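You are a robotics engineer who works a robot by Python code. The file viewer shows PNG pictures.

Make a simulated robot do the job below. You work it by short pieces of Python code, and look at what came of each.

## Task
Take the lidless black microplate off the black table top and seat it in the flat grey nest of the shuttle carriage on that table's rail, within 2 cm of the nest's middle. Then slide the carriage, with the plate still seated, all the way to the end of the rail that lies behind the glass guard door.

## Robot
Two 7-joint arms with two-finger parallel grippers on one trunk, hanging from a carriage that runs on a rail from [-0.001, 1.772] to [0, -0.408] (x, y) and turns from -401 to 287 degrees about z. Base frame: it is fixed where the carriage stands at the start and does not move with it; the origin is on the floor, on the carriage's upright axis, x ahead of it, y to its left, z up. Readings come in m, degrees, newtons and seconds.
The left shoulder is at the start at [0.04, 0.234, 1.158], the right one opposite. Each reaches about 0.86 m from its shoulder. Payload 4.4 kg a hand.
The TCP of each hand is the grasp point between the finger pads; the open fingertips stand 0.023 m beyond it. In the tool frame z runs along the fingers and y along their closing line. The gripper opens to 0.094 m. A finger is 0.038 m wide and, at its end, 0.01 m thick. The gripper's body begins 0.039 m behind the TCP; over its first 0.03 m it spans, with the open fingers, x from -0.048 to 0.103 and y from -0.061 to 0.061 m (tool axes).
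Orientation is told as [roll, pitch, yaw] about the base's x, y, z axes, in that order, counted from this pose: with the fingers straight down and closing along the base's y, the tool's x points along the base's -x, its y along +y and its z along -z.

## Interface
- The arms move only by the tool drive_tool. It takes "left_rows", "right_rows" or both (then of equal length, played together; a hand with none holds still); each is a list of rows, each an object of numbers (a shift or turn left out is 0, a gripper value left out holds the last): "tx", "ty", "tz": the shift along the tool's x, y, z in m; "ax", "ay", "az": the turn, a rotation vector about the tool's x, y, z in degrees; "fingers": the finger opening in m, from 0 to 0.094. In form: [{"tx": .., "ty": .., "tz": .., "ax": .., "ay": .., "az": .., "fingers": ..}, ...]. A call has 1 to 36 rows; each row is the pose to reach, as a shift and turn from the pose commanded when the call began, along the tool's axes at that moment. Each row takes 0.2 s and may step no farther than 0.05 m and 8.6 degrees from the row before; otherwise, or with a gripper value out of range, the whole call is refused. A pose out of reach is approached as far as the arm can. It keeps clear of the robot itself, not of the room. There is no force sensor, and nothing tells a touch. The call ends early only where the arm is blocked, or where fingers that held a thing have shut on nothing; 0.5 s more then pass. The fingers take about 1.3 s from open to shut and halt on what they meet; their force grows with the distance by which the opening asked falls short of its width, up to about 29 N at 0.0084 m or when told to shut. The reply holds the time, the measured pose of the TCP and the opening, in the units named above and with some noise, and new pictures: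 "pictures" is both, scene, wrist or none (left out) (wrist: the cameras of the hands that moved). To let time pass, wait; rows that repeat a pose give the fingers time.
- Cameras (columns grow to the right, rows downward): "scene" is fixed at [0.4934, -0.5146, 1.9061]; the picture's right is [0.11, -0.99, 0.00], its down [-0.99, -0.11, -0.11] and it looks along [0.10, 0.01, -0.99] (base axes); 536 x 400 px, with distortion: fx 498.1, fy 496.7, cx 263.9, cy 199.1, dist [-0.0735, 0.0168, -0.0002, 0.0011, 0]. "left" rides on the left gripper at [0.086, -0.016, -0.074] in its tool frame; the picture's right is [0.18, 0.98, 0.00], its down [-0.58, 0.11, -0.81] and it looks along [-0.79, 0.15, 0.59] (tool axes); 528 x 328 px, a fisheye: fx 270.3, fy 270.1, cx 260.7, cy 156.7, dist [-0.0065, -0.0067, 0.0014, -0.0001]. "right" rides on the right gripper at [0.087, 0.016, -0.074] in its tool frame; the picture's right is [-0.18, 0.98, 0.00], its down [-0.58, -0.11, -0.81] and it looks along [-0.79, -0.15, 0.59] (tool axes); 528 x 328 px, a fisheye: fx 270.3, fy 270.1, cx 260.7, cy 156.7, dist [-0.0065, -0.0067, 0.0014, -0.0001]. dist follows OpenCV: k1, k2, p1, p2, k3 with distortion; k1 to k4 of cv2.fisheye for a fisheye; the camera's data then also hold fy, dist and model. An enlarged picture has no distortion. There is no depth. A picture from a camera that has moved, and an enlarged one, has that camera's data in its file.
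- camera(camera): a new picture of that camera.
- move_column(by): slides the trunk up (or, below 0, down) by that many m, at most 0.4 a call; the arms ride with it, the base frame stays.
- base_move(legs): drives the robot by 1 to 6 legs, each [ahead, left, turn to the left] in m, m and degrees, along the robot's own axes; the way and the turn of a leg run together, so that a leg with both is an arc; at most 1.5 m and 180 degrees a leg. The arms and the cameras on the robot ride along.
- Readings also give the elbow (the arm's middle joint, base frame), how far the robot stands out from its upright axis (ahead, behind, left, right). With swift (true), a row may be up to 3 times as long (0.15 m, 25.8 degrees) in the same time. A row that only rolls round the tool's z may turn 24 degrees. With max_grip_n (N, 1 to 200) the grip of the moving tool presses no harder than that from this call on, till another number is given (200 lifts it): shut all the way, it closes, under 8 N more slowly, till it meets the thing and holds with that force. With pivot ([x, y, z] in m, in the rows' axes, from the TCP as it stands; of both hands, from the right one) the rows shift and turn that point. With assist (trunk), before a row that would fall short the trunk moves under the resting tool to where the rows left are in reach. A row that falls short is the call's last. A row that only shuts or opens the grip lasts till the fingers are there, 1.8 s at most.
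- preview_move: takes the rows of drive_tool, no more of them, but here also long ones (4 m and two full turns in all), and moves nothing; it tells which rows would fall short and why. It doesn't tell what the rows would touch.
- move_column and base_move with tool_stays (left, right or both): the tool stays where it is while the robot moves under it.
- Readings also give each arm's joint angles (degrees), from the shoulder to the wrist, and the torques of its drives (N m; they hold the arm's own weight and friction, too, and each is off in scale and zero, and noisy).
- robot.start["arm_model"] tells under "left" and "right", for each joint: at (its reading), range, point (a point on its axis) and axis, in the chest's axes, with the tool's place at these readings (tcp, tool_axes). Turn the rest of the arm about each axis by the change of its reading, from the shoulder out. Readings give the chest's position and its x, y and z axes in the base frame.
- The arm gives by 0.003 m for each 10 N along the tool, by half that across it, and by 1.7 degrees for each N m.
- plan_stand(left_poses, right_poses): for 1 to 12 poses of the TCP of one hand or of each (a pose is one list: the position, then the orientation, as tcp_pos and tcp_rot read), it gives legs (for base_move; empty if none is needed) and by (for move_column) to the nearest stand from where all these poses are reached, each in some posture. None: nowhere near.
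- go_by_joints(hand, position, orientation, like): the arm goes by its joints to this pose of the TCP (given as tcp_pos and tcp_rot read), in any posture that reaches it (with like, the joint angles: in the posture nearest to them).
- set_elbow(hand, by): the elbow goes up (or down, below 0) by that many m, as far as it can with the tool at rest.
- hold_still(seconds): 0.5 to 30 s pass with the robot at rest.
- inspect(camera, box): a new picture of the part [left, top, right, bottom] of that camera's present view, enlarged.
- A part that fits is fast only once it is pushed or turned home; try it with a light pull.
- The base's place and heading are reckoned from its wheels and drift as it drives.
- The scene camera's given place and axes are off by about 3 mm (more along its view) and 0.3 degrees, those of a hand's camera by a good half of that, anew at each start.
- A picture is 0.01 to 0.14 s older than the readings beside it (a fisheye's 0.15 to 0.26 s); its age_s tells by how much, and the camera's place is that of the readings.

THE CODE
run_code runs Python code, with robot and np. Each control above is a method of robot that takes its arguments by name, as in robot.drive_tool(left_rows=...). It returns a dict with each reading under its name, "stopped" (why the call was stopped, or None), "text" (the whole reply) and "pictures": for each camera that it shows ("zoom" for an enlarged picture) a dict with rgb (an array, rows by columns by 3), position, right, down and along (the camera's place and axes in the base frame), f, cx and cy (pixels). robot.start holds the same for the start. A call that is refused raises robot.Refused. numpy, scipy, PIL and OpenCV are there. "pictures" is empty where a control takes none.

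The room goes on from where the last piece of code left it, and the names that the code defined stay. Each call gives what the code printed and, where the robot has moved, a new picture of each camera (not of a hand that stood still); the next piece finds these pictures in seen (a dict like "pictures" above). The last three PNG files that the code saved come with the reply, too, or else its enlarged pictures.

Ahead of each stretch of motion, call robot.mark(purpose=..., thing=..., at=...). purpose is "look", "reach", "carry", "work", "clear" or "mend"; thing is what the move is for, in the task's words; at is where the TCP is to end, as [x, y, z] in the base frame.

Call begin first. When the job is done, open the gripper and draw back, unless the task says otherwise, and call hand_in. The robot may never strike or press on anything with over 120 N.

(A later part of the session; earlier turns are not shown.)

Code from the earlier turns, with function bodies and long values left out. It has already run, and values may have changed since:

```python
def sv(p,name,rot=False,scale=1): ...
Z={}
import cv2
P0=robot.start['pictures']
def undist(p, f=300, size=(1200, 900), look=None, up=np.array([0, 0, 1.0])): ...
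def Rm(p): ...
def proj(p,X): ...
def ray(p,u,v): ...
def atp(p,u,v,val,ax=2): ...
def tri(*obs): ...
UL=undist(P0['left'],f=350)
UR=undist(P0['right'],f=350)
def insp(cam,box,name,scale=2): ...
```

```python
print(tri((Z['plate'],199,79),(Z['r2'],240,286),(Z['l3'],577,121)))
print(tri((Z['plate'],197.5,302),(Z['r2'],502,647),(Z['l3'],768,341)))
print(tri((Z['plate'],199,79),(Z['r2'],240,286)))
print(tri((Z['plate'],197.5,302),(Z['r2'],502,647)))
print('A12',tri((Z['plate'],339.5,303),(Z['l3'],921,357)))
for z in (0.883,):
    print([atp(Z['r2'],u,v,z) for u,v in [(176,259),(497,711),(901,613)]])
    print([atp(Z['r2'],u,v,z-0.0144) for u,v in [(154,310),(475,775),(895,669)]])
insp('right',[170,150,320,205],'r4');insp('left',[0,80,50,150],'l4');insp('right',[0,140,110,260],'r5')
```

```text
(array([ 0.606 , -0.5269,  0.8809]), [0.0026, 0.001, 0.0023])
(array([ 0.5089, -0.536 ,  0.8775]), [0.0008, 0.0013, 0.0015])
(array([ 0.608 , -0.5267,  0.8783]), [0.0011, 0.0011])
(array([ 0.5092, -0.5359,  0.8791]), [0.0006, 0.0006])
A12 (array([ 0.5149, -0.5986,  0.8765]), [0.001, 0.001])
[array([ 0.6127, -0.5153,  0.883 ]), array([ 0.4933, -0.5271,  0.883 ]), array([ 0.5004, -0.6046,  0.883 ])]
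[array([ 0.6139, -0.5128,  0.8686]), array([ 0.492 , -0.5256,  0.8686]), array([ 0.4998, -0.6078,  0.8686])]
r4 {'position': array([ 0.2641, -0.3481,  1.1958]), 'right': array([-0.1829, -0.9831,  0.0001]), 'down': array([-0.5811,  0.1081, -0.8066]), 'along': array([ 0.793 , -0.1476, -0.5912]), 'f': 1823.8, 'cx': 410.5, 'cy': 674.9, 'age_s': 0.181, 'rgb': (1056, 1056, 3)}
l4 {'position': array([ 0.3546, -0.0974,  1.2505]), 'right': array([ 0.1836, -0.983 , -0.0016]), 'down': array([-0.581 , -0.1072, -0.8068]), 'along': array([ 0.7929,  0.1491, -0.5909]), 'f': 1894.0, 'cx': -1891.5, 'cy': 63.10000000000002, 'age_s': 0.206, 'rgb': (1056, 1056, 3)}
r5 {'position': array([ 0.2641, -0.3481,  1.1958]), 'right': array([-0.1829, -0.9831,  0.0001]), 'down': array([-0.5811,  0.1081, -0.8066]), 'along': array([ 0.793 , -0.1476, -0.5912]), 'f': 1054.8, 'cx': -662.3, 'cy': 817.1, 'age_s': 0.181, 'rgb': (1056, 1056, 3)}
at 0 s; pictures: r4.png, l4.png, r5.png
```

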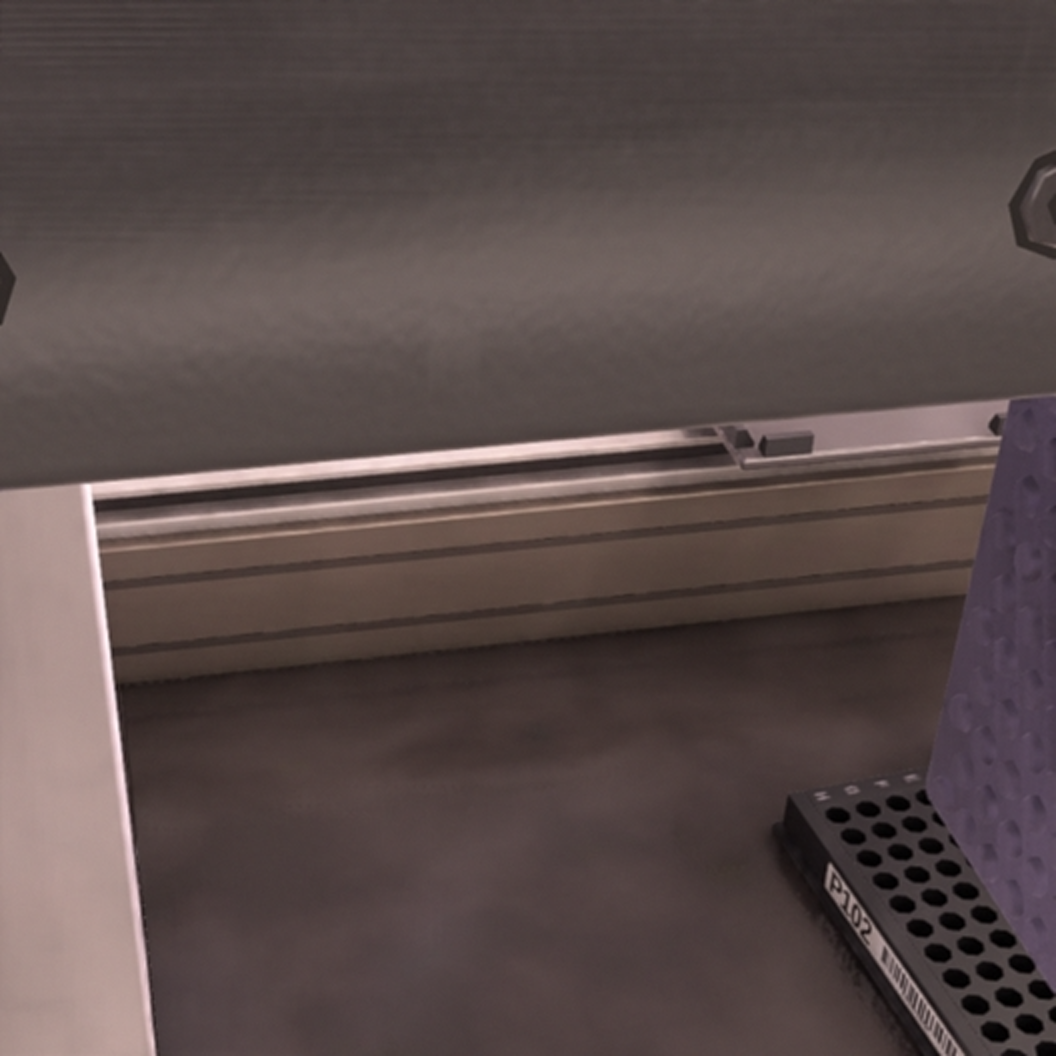

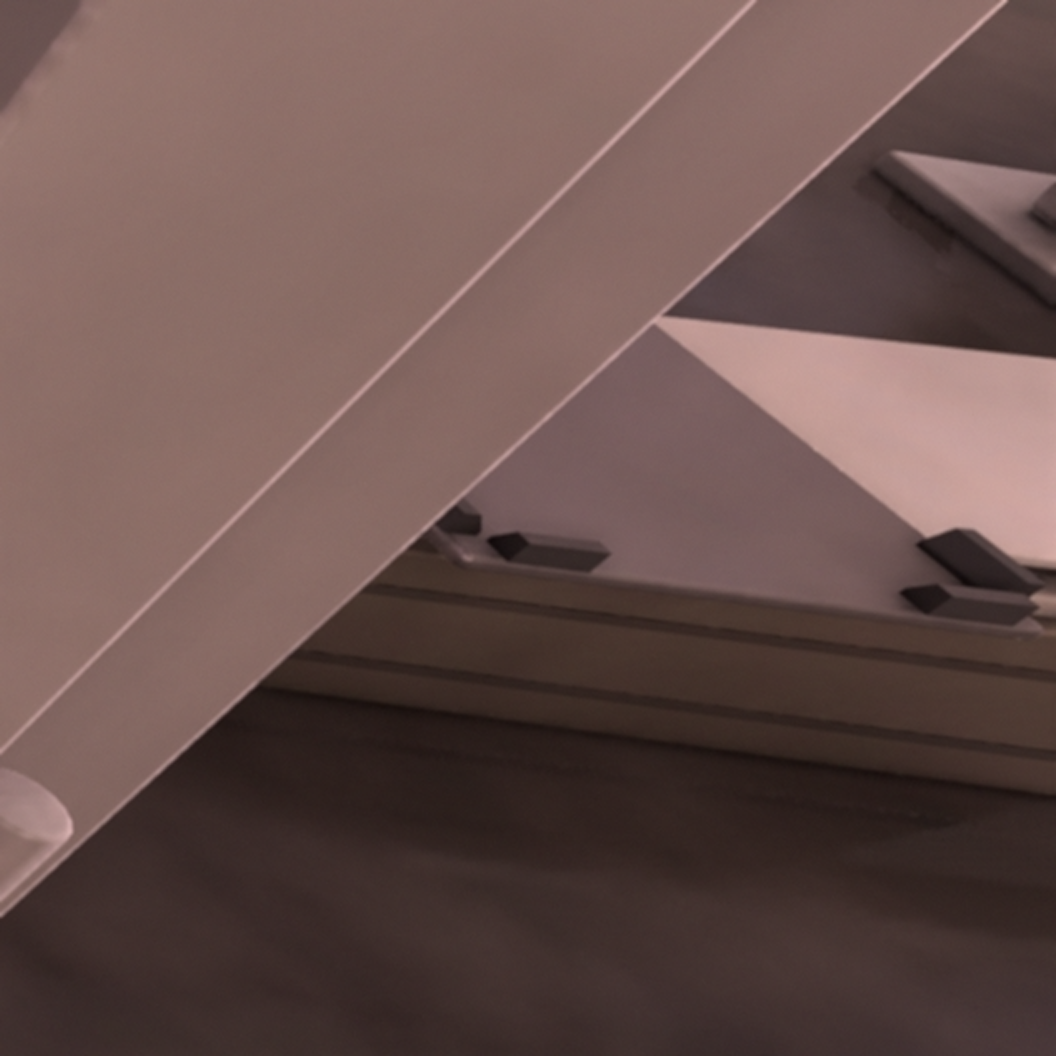

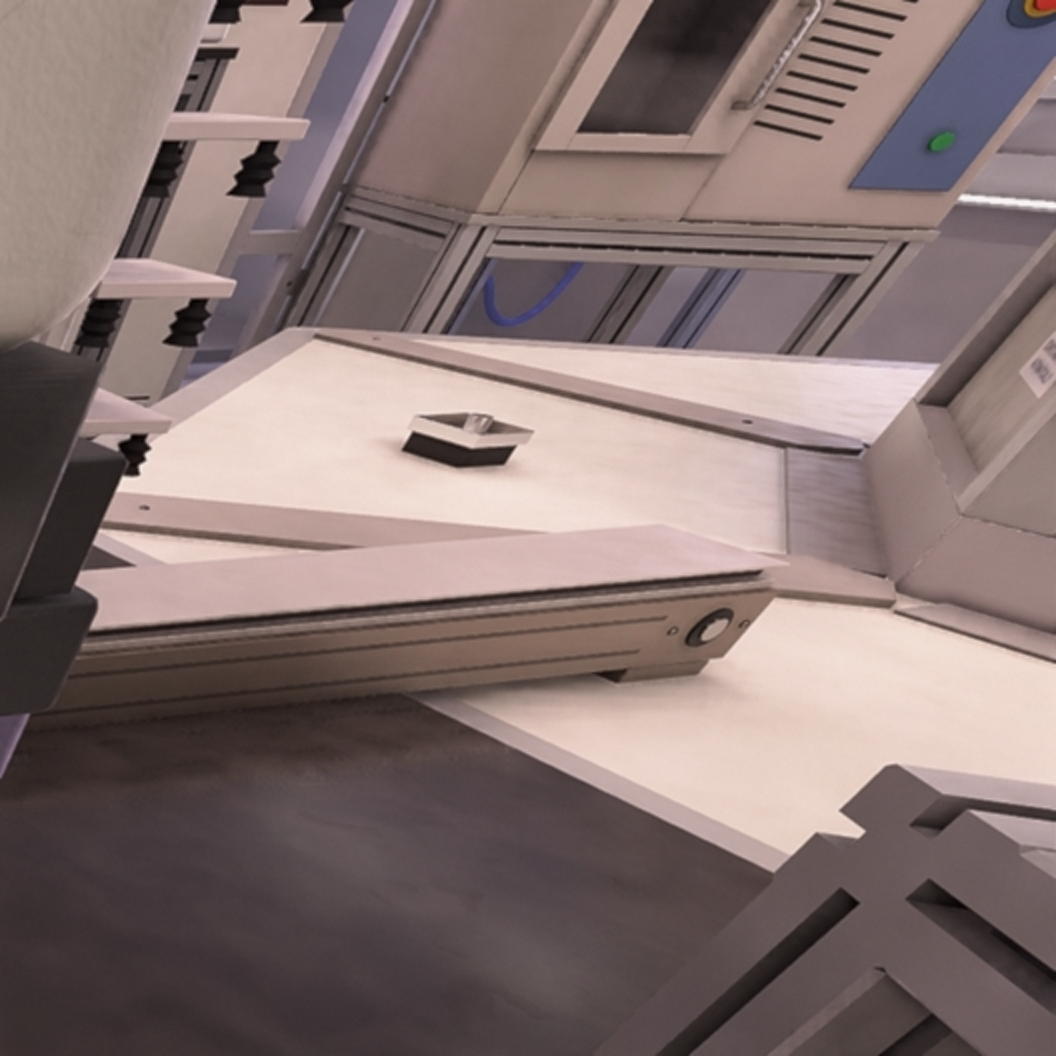

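```python
print('nest NL',tri((Z['nest'],149.5,336),(Z['r4'],742,464),(Z['l4'],465,560)))
print('nest NL',tri((Z['nest'],149.5,336),(Z['r4'],742,464)))
print('nest NR',tri((Z['nest'],364,359),(Z['l4'],1040,630)))
zn=0.945
for uv in [(149.5,336),(364,359),(180,41),(392,63)]: print(atp(Z['nest'],*uv,zn))
for uv in [(0,101),(535,156),(0,256),(535,312)]: print('rail',atp(Z['nest'],*uv,zn-0.005))
print('right end',atp(Z['r5'],783,568,0.94),atp(Z['r5'],662,526,0.94))
print('left vis',atp(Z['r3'],76,390,0.94),atp(Z['r3'],160,466,0.94))
print('post foot',atp(Z['r3'],353,650,0.866),atp(Z['r3'],257,730,0.866))
print('left vis',atp(Z['l2'],280,404,0.94),atp(Z['l2'],298,490,0.94))
for uv in [(322,304),(320,342),(318,228),(315,267)]: print('posts',atp(Z['guard'],*uv,0.866))
insp('scene',[0,0,200,150],'s1');insp('scene',[60,0,300,130],'s2');insp('scene',[0,130,220,290],'s3')
```

```text
nest NL (array([ 0.6912, -0.5223,  0.9394]), [0.002, 0.0009, 0.0012])
nest NL (array([ 0.6923, -0.5221,  0.9384]), [0.0013, 0.0013])
nest NR (array([ 0.6914, -0.6192,  0.9401]), [0.0011, 0.0011])
[ 0.6915 -0.521   0.945 ]
[ 0.6914 -0.6182  0.945 ]
[ 0.8295 -0.5206  0.945 ]
[ 0.8295 -0.6181  0.945 ]
rail [ 0.7942 -0.4414  0.94  ]
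rail [ 0.7946 -0.6877  0.94  ]
rail [ 0.722  -0.4494  0.94  ]
rail [ 0.7223 -0.6939  0.94  ]
right end [ 0.6981 -1.3189  0.94  ] [ 0.7665 -1.3281  0.94  ]
left vis [0.777  0.2902 0.94  ] [0.7076 0.2037 0.94  ]
post foot [0.6753 0.1664 0.866 ] [0.6345 0.1672 0.866 ]
left vis [0.7829 0.1647 0.94  ] [0.7118 0.1221 0.94  ]
posts [ 0.5974 -0.3381  0.866 ]
posts [ 0.5561 -0.3411  0.866 ]
posts [ 0.6801 -0.3234  0.866 ]
posts [ 0.6369 -0.3255  0.866 ]
s1 {'position': array([ 0.4934, -0.5146,  1.9061]), 'right': array([ 0.107 , -0.9943,  0.    ]), 'down': array([-0.9887, -0.1064, -0.1054]), 'along': array([ 0.1048,  0.0113, -0.9944]), 'f': 2512.2, 'cx': 1385.9, 'cy': 1040.3, 'age_s': 0.043, 'rgb': (792, 1072, 3)}
s2 {'position': array([ 0.4934, -0.5146,  1.9061]), 'right': array([ 0.107 , -0.9943,  0.    ]), 'down': array([-0.9887, -0.1064, -0.1054]), 'along': array([ 0.1048,  0.0113, -0.9944]), 'f': 2174.4, 'cx': 913.1, 'cy': 918.3, 'age_s': 0.043, 'rgb': (792, 1072, 3)}
s3 {'position': array([ 0.4934, -0.5146,  1.9061]), 'right': array([ 0.107 , -0.9943,  0.    ]), 'down': array([-0.9887, -0.1064, -0.1054]), 'along': array([ 0.1048,  0.0113, -0.9944]), 'f': 2356.6, 'cx': 1280.1, 'cy': 342.7, 'age_s': 0.043, 'rgb': (792, 1072, 3)}
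at 0 s; pictures: s1.png, s2.png, s3.png
```

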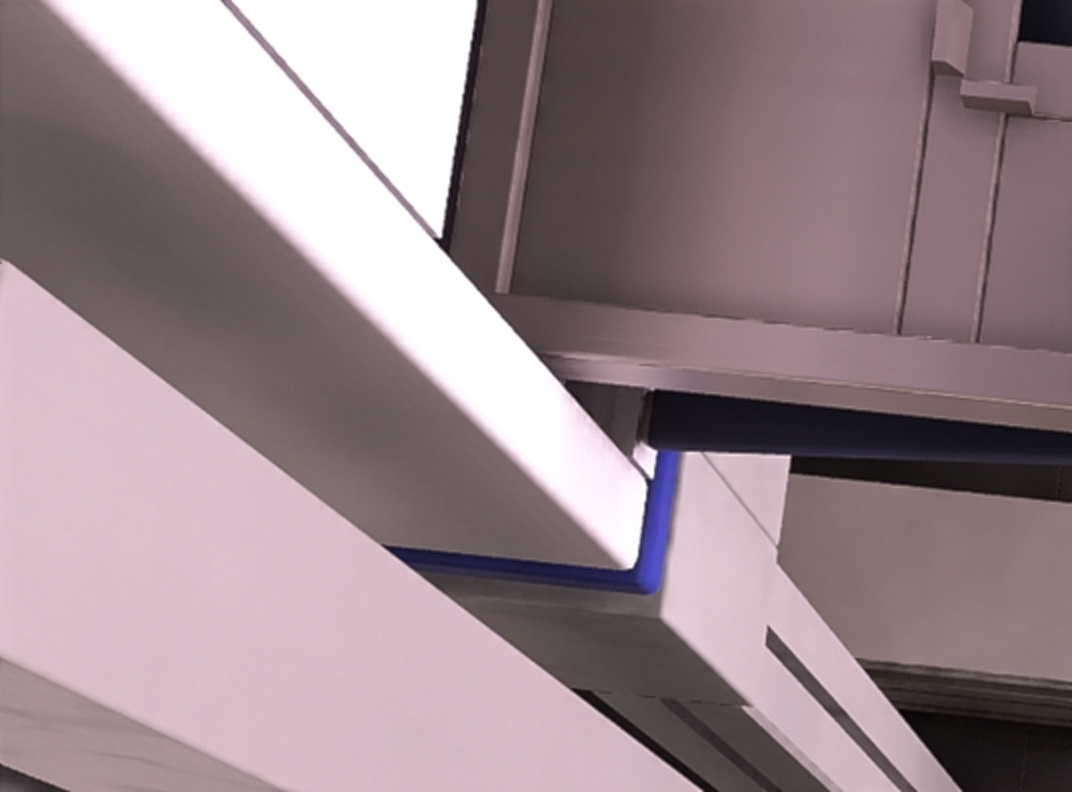

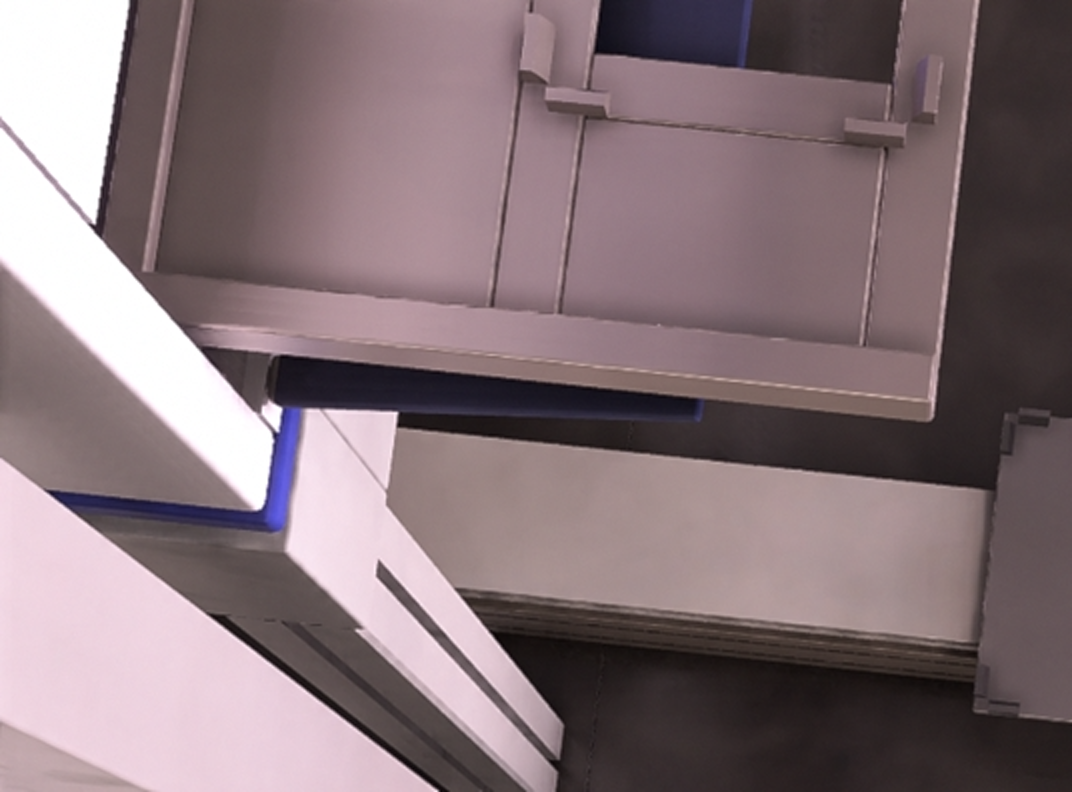

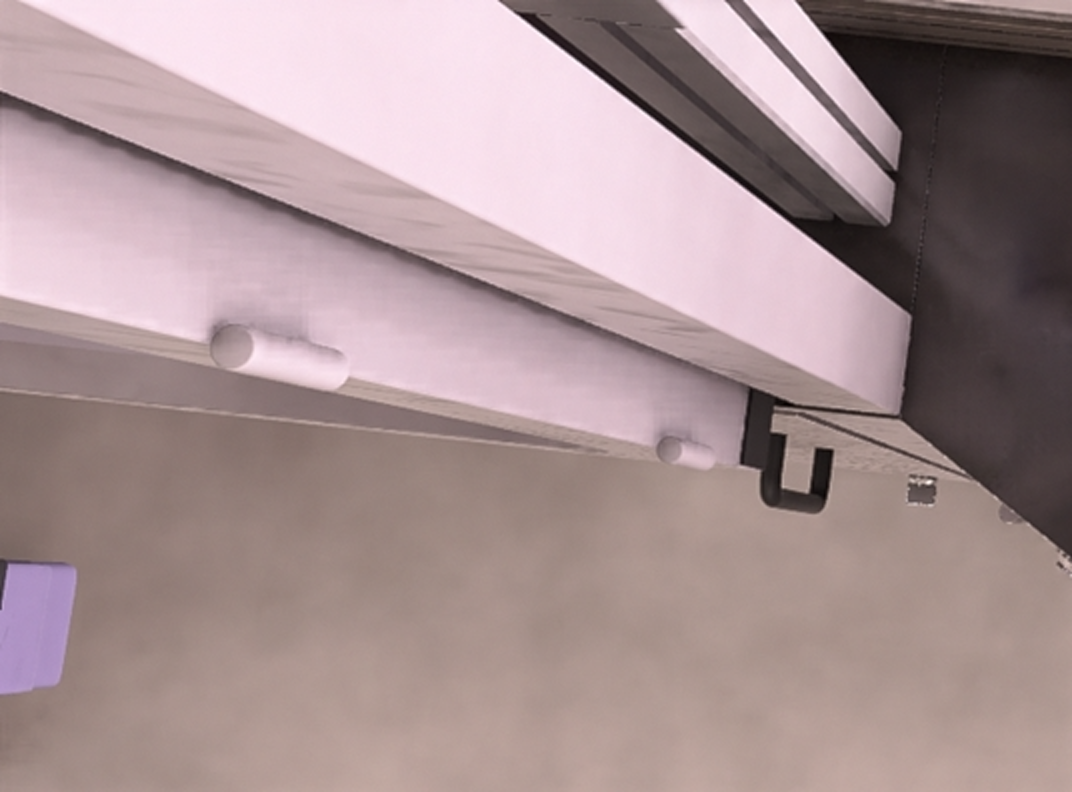

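```python
for n,uv in dict(bot=(362,630),top=(286,548),blue=(276,525),slot=(380,563),beam=(388,505),beam2=(398,412),navy=(275,358),navy2=(280,405),tray=(150,272),tray2=(190,335)).items(): print(n,atp(Z['s2'],*uv,-0.326,1))
for z in (1.15,1.2,1.3,1.4): print('traycorner',atp(Z['s2'],933,400,z),'navy',atp(Z['s2'],702,420,z))
print('hinge',tri((Z['s3'],668,450),(Z['l3'],387,20)))
for n,uv in dict(hingetop=(231,346),).items(): print(n,atp(Z['s3'],*uv,-0.28,1))
print('machine underside front',atp(Z['r1'],300,473,0.635,0),atp(Z['r1'],100,470,0.635,0),atp(Z['r1'],300,228,0.635,0))
xd=0.523
for n,uv in dict(handlefoot=(355,588),innercorner=(551,763),outercorner=(524,797),outeredge=(120,378),inneredge=(170,340)).items(): print(n,atp(Z['l1'],*uv,xd,0))
for n,uv in dict(innercorner=(120,145),outercorner=(187,197)).items(): print(n,atp(Z['l3'],*uv,xd,0))
insp('left',[440,90,528,200],'l5');insp('left',[420,160,528,328],'l6');insp('left',[0,120,110,328],'l7')
```

```text
bot [ 0.6353 -0.326   1.2396]
top [ 0.6379 -0.326   1.3236]
blue [ 0.6412 -0.326   1.3346]
slot [ 0.6596 -0.326   1.2297]
beam [ 0.6787 -0.326   1.2296]
beam2 [ 0.7084 -0.326   1.2327]
navy [ 0.6807 -0.326   1.3542]
navy2 [ 0.6711 -0.326   1.3451]
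tray [ 0.6672 -0.326   1.4426]
tray2 [ 0.6636 -0.326   1.4143]
traycorner [ 0.7598 -0.4931  1.15  ] navy [ 0.7435 -0.4116  1.15  ]
traycorner [ 0.7421 -0.4945  1.2   ] navy [ 0.727  -0.4184  1.2   ]
traycorner [ 0.7069 -0.4974  1.3   ] navy [ 0.6939 -0.432   1.3   ]
traycorner [ 0.6717 -0.5002  1.4   ] navy [ 0.6608 -0.4456  1.4   ]
hinge (array([ 0.5191, -0.2898,  1.0531]), [0.002, 0.002])
hingetop [ 0.5222 -0.28    1.3919]
machine underside front [ 0.635  -0.0904  1.2285] [0.635  0.0083 1.228 ] [ 0.635  -0.1531  1.3211]
handlefoot [0.523  0.317  1.0484]
innercorner [0.523  0.2883 0.9211]
outercorner [0.523  0.3385 0.8733]
outeredge [0.523  0.34   1.1505]
inneredge [0.523  0.2945 1.1682]
innercorner [ 0.523  -0.2427  0.9162]
outercorner [ 0.523  -0.2909  0.8732]
l5 {'position': array([ 0.3546, -0.0974,  1.2505]), 'right': array([ 0.1836, -0.983 , -0.0016]), 'down': array([-0.581 , -0.1072, -0.8068]), 'along': array([ 0.7929,  0.1491, -0.5909]), 'f': 1259.0, 'cx': 2045.3, 'cy': 433.29999999999995, 'age_s': 0.206, 'rgb': (1056, 1056, 3)}
l6 {'position': array([ 0.3546, -0.0974,  1.2505]), 'right': array([ 0.1836, -0.983 , -0.0016]), 'down': array([-0.581 , -0.1072, -0.8068]), 'along': array([ 0.7929,  0.1491, -0.5909]), 'f': 495.8, 'cx': 1061.9, 'cy': 1061.9, 'age_s': 0.206, 'rgb': (1056, 1056, 3)}
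l7 {'position': array([ 0.3546, -0.0974,  1.2505]), 'right': array([ 0.1836, -0.983 , -0.0016]), 'down': array([-0.581 , -0.1072, -0.8068]), 'along': array([ 0.7929,  0.1491, -0.5909]), 'f': 448.4, 'cx': 93.29999999999995, 'cy': 960.5, 'age_s': 0.206, 'rgb': (1056, 1056, 3)}
at 0 s; pictures: l5.png, l6.png, l7.png
```

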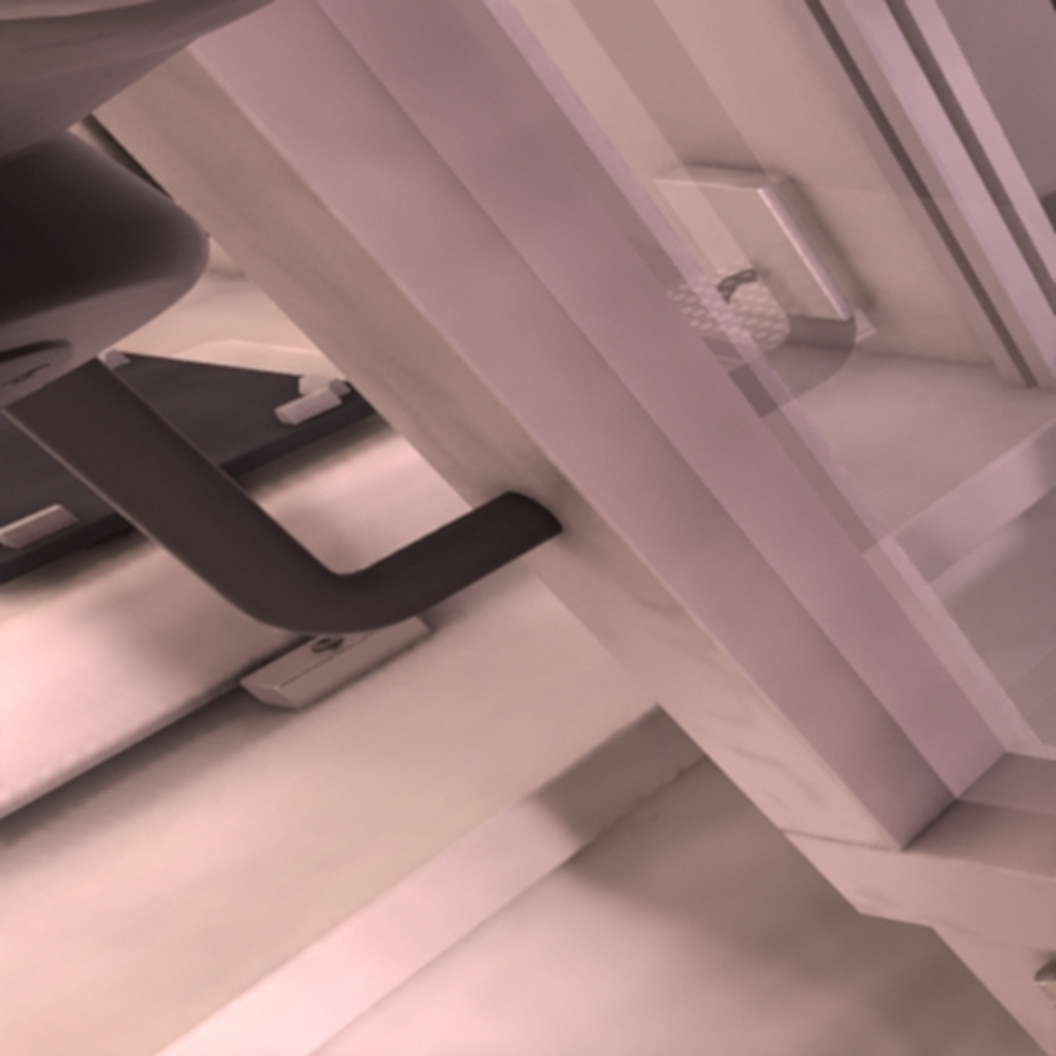

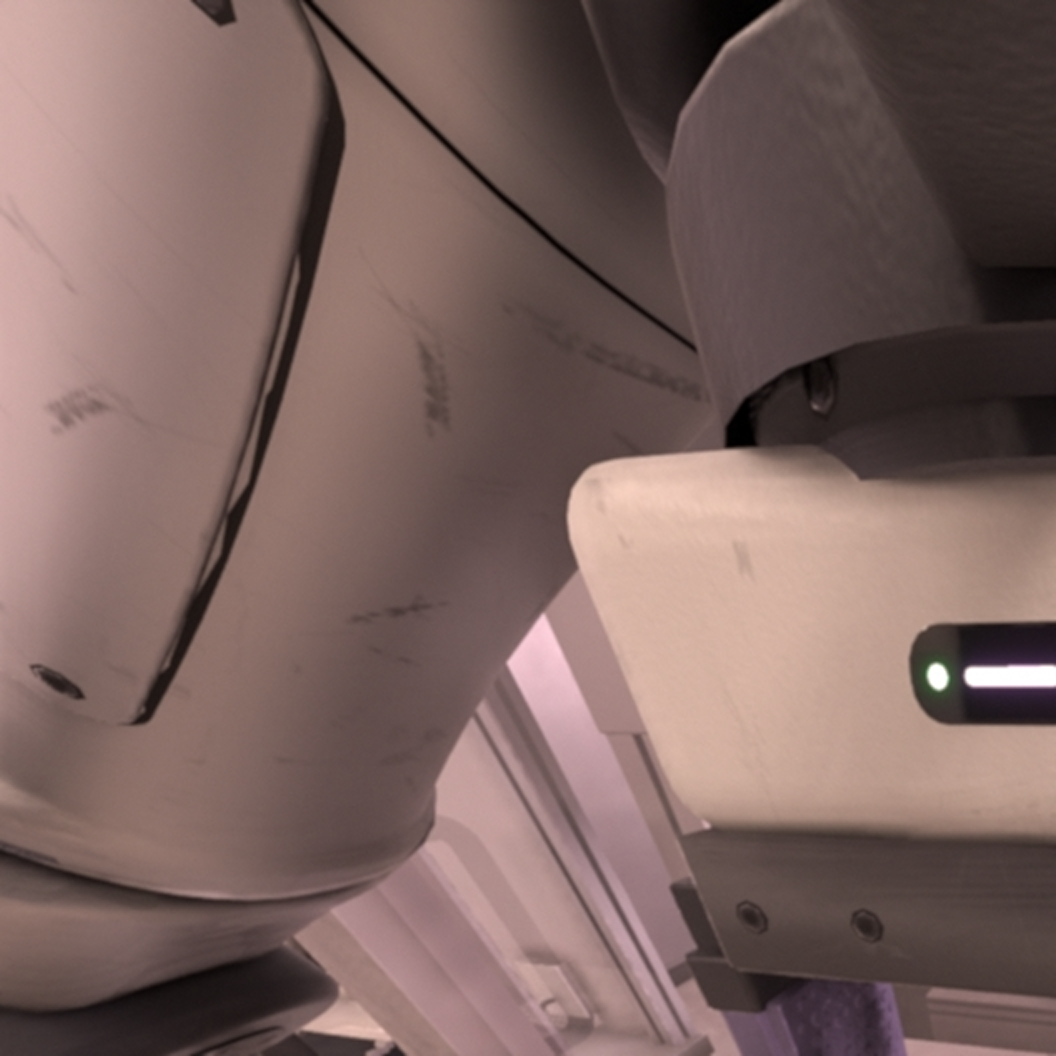

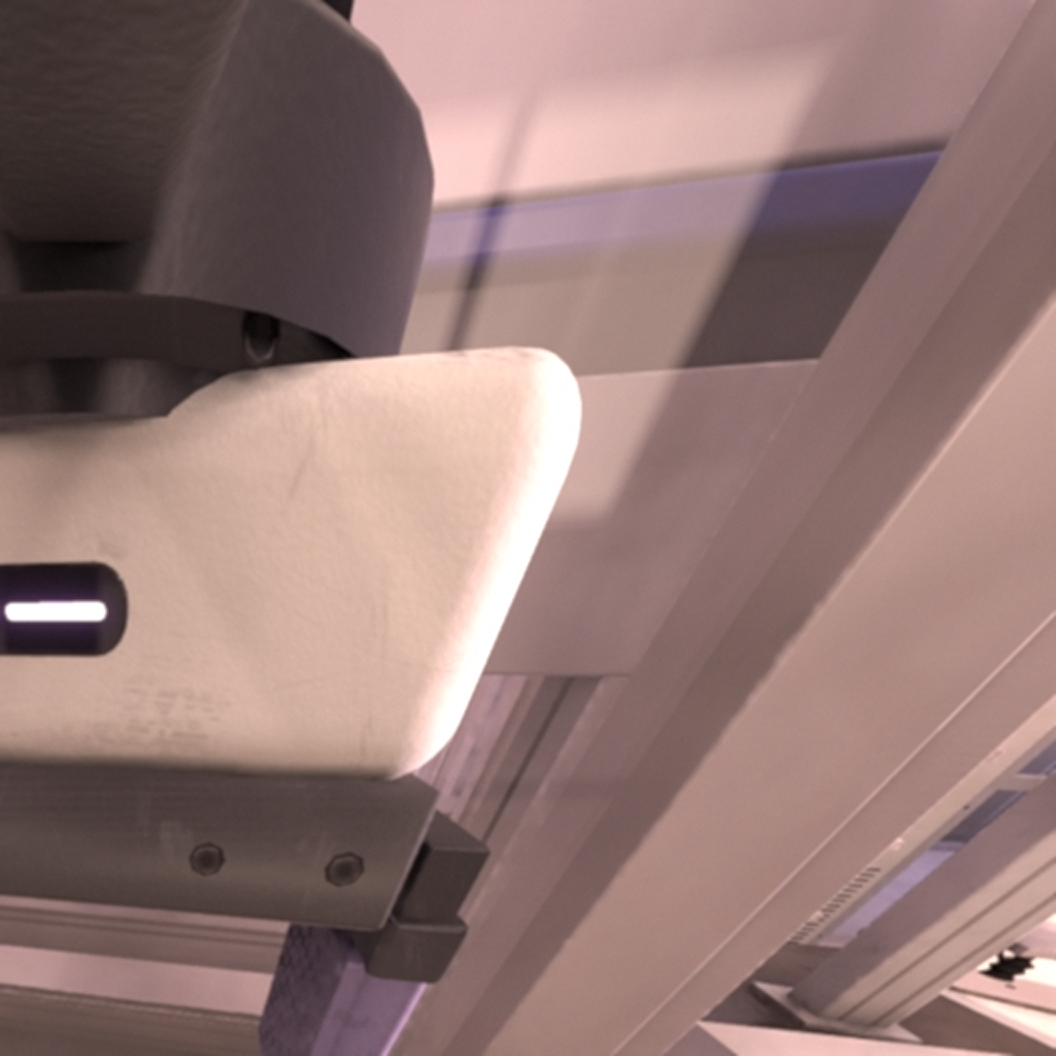

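```python
insp('scene',[360,270,536,400],'s4');insp('right',[0,0,70,170],'r6');insp('right',[0,170,110,328],'r7')
for z in (0.866,):
    print([atp(Z['l1'],u,v,z) for u,v in [(735,570),(680,627),(737,732),(645,560)]])
for y in (0.2,0.25,0.3,0.35,0.4): print(y,proj(Z['l1'],[[0.722,y,0.932],[0.794,y,0.932],[0.722,y,0.875]]).round().tolist())
```

```text
s4 {'position': array([ 0.4934, -0.5146,  1.9061]), 'right': array([ 0.107 , -0.9943,  0.    ]), 'down': array([-0.9887, -0.1064, -0.1054]), 'along': array([ 0.1048,  0.0113, -0.9944]), 'f': 2886.8, 'cx': -555.9, 'cy': -413.5, 'age_s': 0.043, 'rgb': (792, 1072, 3)}
r6 {'position': array([ 0.2641, -0.3481,  1.1958]), 'right': array([-0.1829, -0.9831,  0.0001]), 'down': array([-0.5811,  0.1081, -0.8066]), 'along': array([ 0.793 , -0.1476, -0.5912]), 'f': 475.6, 'cx': 34.700000000000045, 'cy': 34.700000000000045, 'age_s': 0.181, 'rgb': (1056, 1056, 3)}
r7 {'position': array([ 0.2641, -0.3481,  1.1958]), 'right': array([-0.1829, -0.9831,  0.0001]), 'down': array([-0.5811,  0.1081, -0.8066]), 'along': array([ 0.793 , -0.1476, -0.5912]), 'f': 505.4, 'cx': -28.90000000000009, 'cy': 1082.7, 'age_s': 0.181, 'rgb': (1056, 1056, 3)}
[array([0.76 , 0.373, 0.866]), array([0.6836, 0.3661, 0.866 ]), array([0.5968, 0.2467, 0.866 ]), array([0.7581, 0.4671, 0.866 ])]
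0.2 [[867.0, 559.0], [910.0, 509.0], [884.0, 613.0]]
0.25 [[809.0, 552.0], [858.0, 504.0], [830.0, 606.0]]
0.3 [[753.0, 545.0], [806.0, 498.0], [777.0, 599.0]]
0.35 [[698.0, 538.0], [756.0, 493.0], [725.0, 592.0]]
0.4 [[645.0, 532.0], [707.0, 487.0], [675.0, 585.0]]
at 0 s; pictures: s4.png, r6.png, r7.png
```

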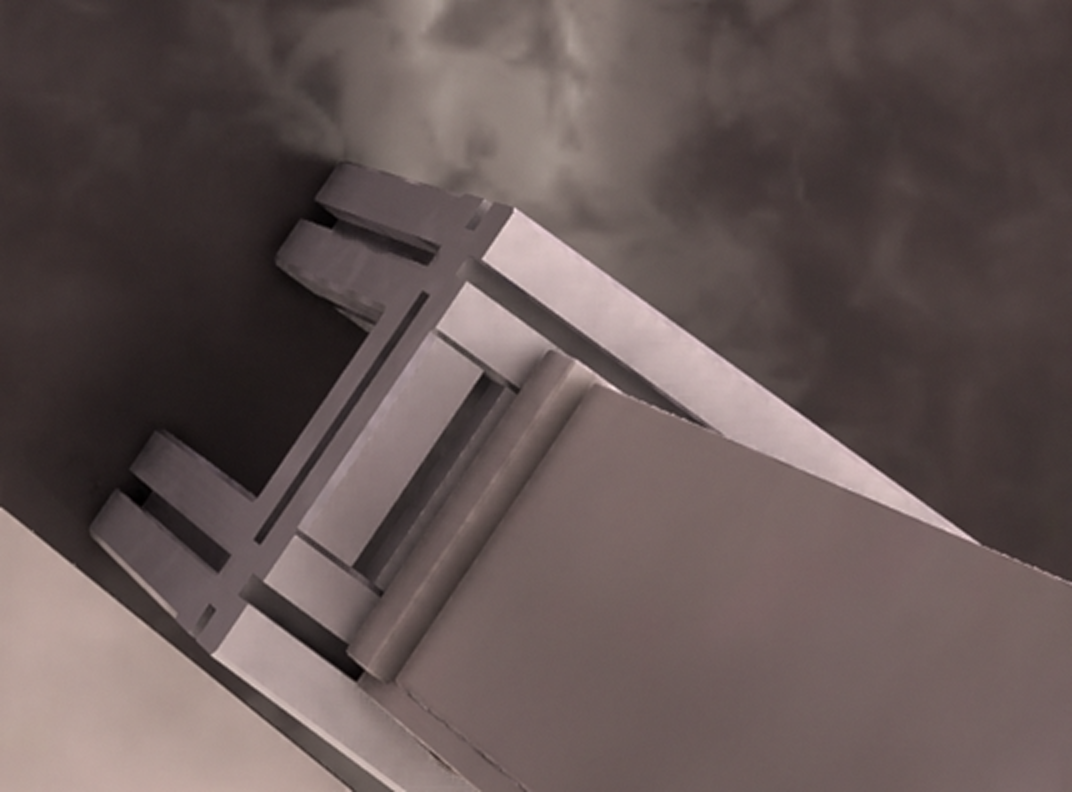

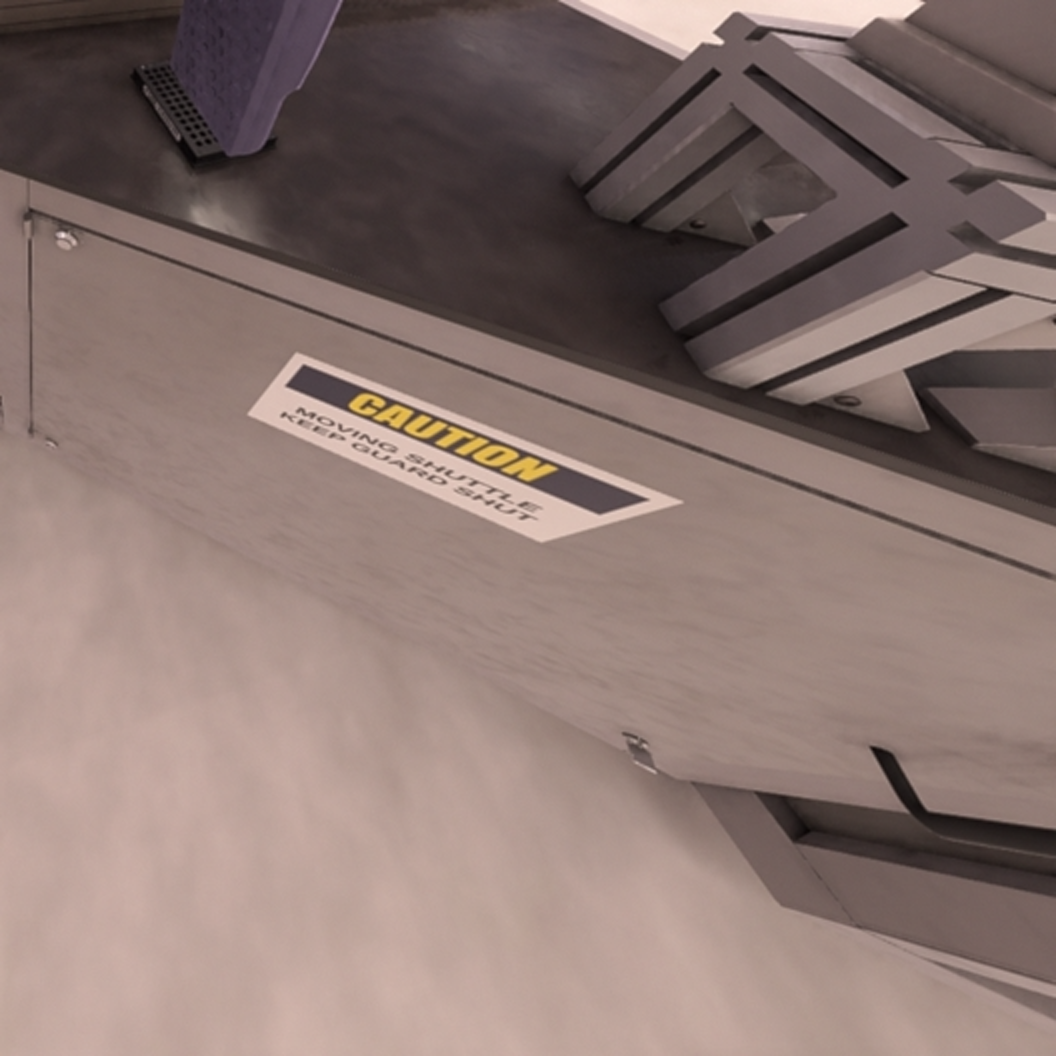

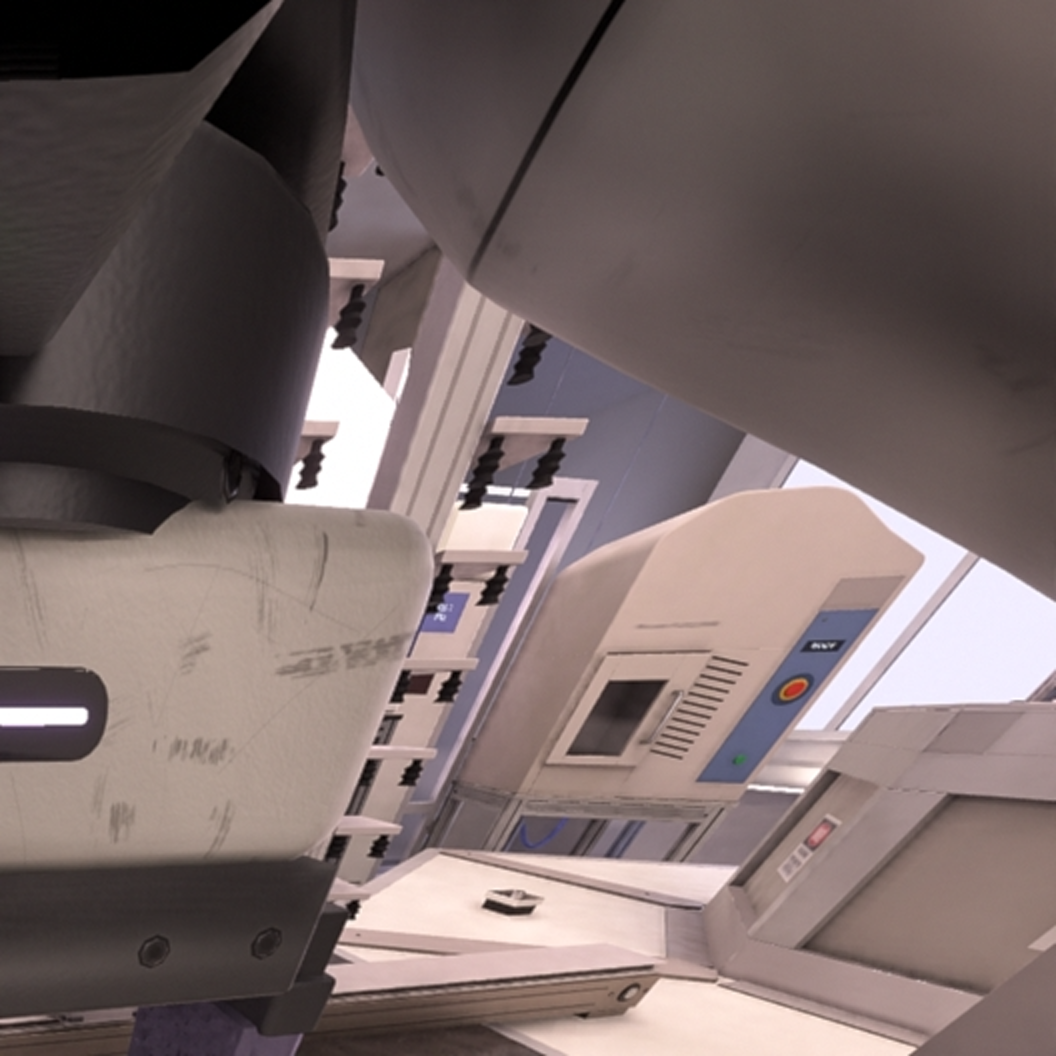

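```python
print('stand top far',tri((Z['s4'],513,208),(Z['r6'],738,13)))
print('stand top near',tri((Z['s4'],214,652),(Z['r6'],1046,213)),tri((Z['s4'],214,652),(Z['r6'],975,253)))
print('roller',tri((Z['s4'],553,352),(Z['r6'],878,19)))
print('feet',[atp(Z['s4'],u,v,0.865) for u,v in [(340,163),(277,262),(160,430),(90,528)]])
print('feet r',[atp(Z['r6'],u,v,0.865) for u,v in [(570,175),(660,305),(705,376)]])
print('table edge',[atp(P0['scene'],u,v,0.865) for u,v in [(186,214),(300,307),(410,398)]])
print('hotel feet',[atp(P0['scene'],u,v,0.87) for u,v in [(352,45),(396,55),(446,82),(490,92)]])
insp('right',[0,110,40,230],'r8');insp('right',[20,0,150,40],'r9')
```

```text
stand top far (array([ 0.4338, -0.8438,  1.0247]), [0.0003, 0.0003])
stand top near (array([ 0.2979, -0.7635,  1.0274]), [0.0014, 0.0014]) (array([ 0.2942, -0.771 ,  0.9982]), [0.0042, 0.0042])
roller (array([ 0.3946, -0.8507,  1.0457]), [0.001, 0.001])
feet [array([ 0.4325, -0.8412,  0.865 ]), array([ 0.3957, -0.8216,  0.865 ]), array([ 0.3334, -0.7851,  0.865 ]), array([ 0.2974, -0.7634,  0.865 ])]
feet r [array([ 0.43  , -0.8358,  0.865 ]), array([ 0.3342, -0.7827,  0.865 ]), array([ 0.2975, -0.7597,  0.865 ])]
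table edge [array([ 0.5542, -0.3435,  0.865 ]), array([ 0.388 , -0.6007,  0.865 ]), array([ 0.2263, -0.8443,  0.865 ])]
hotel feet [array([ 0.9604, -0.6576,  0.87  ]), array([ 0.9486, -0.7553,  0.87  ]), array([ 0.9001, -0.8687,  0.87  ]), array([ 0.8891, -0.9671,  0.87  ])]
r8 {'position': array([ 0.2641, -0.3481,  1.1958]), 'right': array([-0.1829, -0.9831,  0.0001]), 'down': array([-0.5811,  0.1081, -0.8066]), 'along': array([ 0.793 , -0.1476, -0.5912]), 'f': 1497.4, 'cx': -1439.5, 'cy': 651.3, 'age_s': 0.181, 'rgb': (1056, 1056, 3)}
r9 {'position': array([ 0.2641, -0.3481,  1.1958]), 'right': array([-0.1829, -0.9831,  0.0001]), 'down': array([-0.5811,  0.1081, -0.8066]), 'along': array([ 0.793 , -0.1476, -0.5912]), 'f': 964.6, 'cx': -452.5, 'cy': -202.29999999999995, 'age_s': 0.181, 'rgb': (1056, 1056, 3)}
at 0 s; pictures: r8.png, r9.png
```

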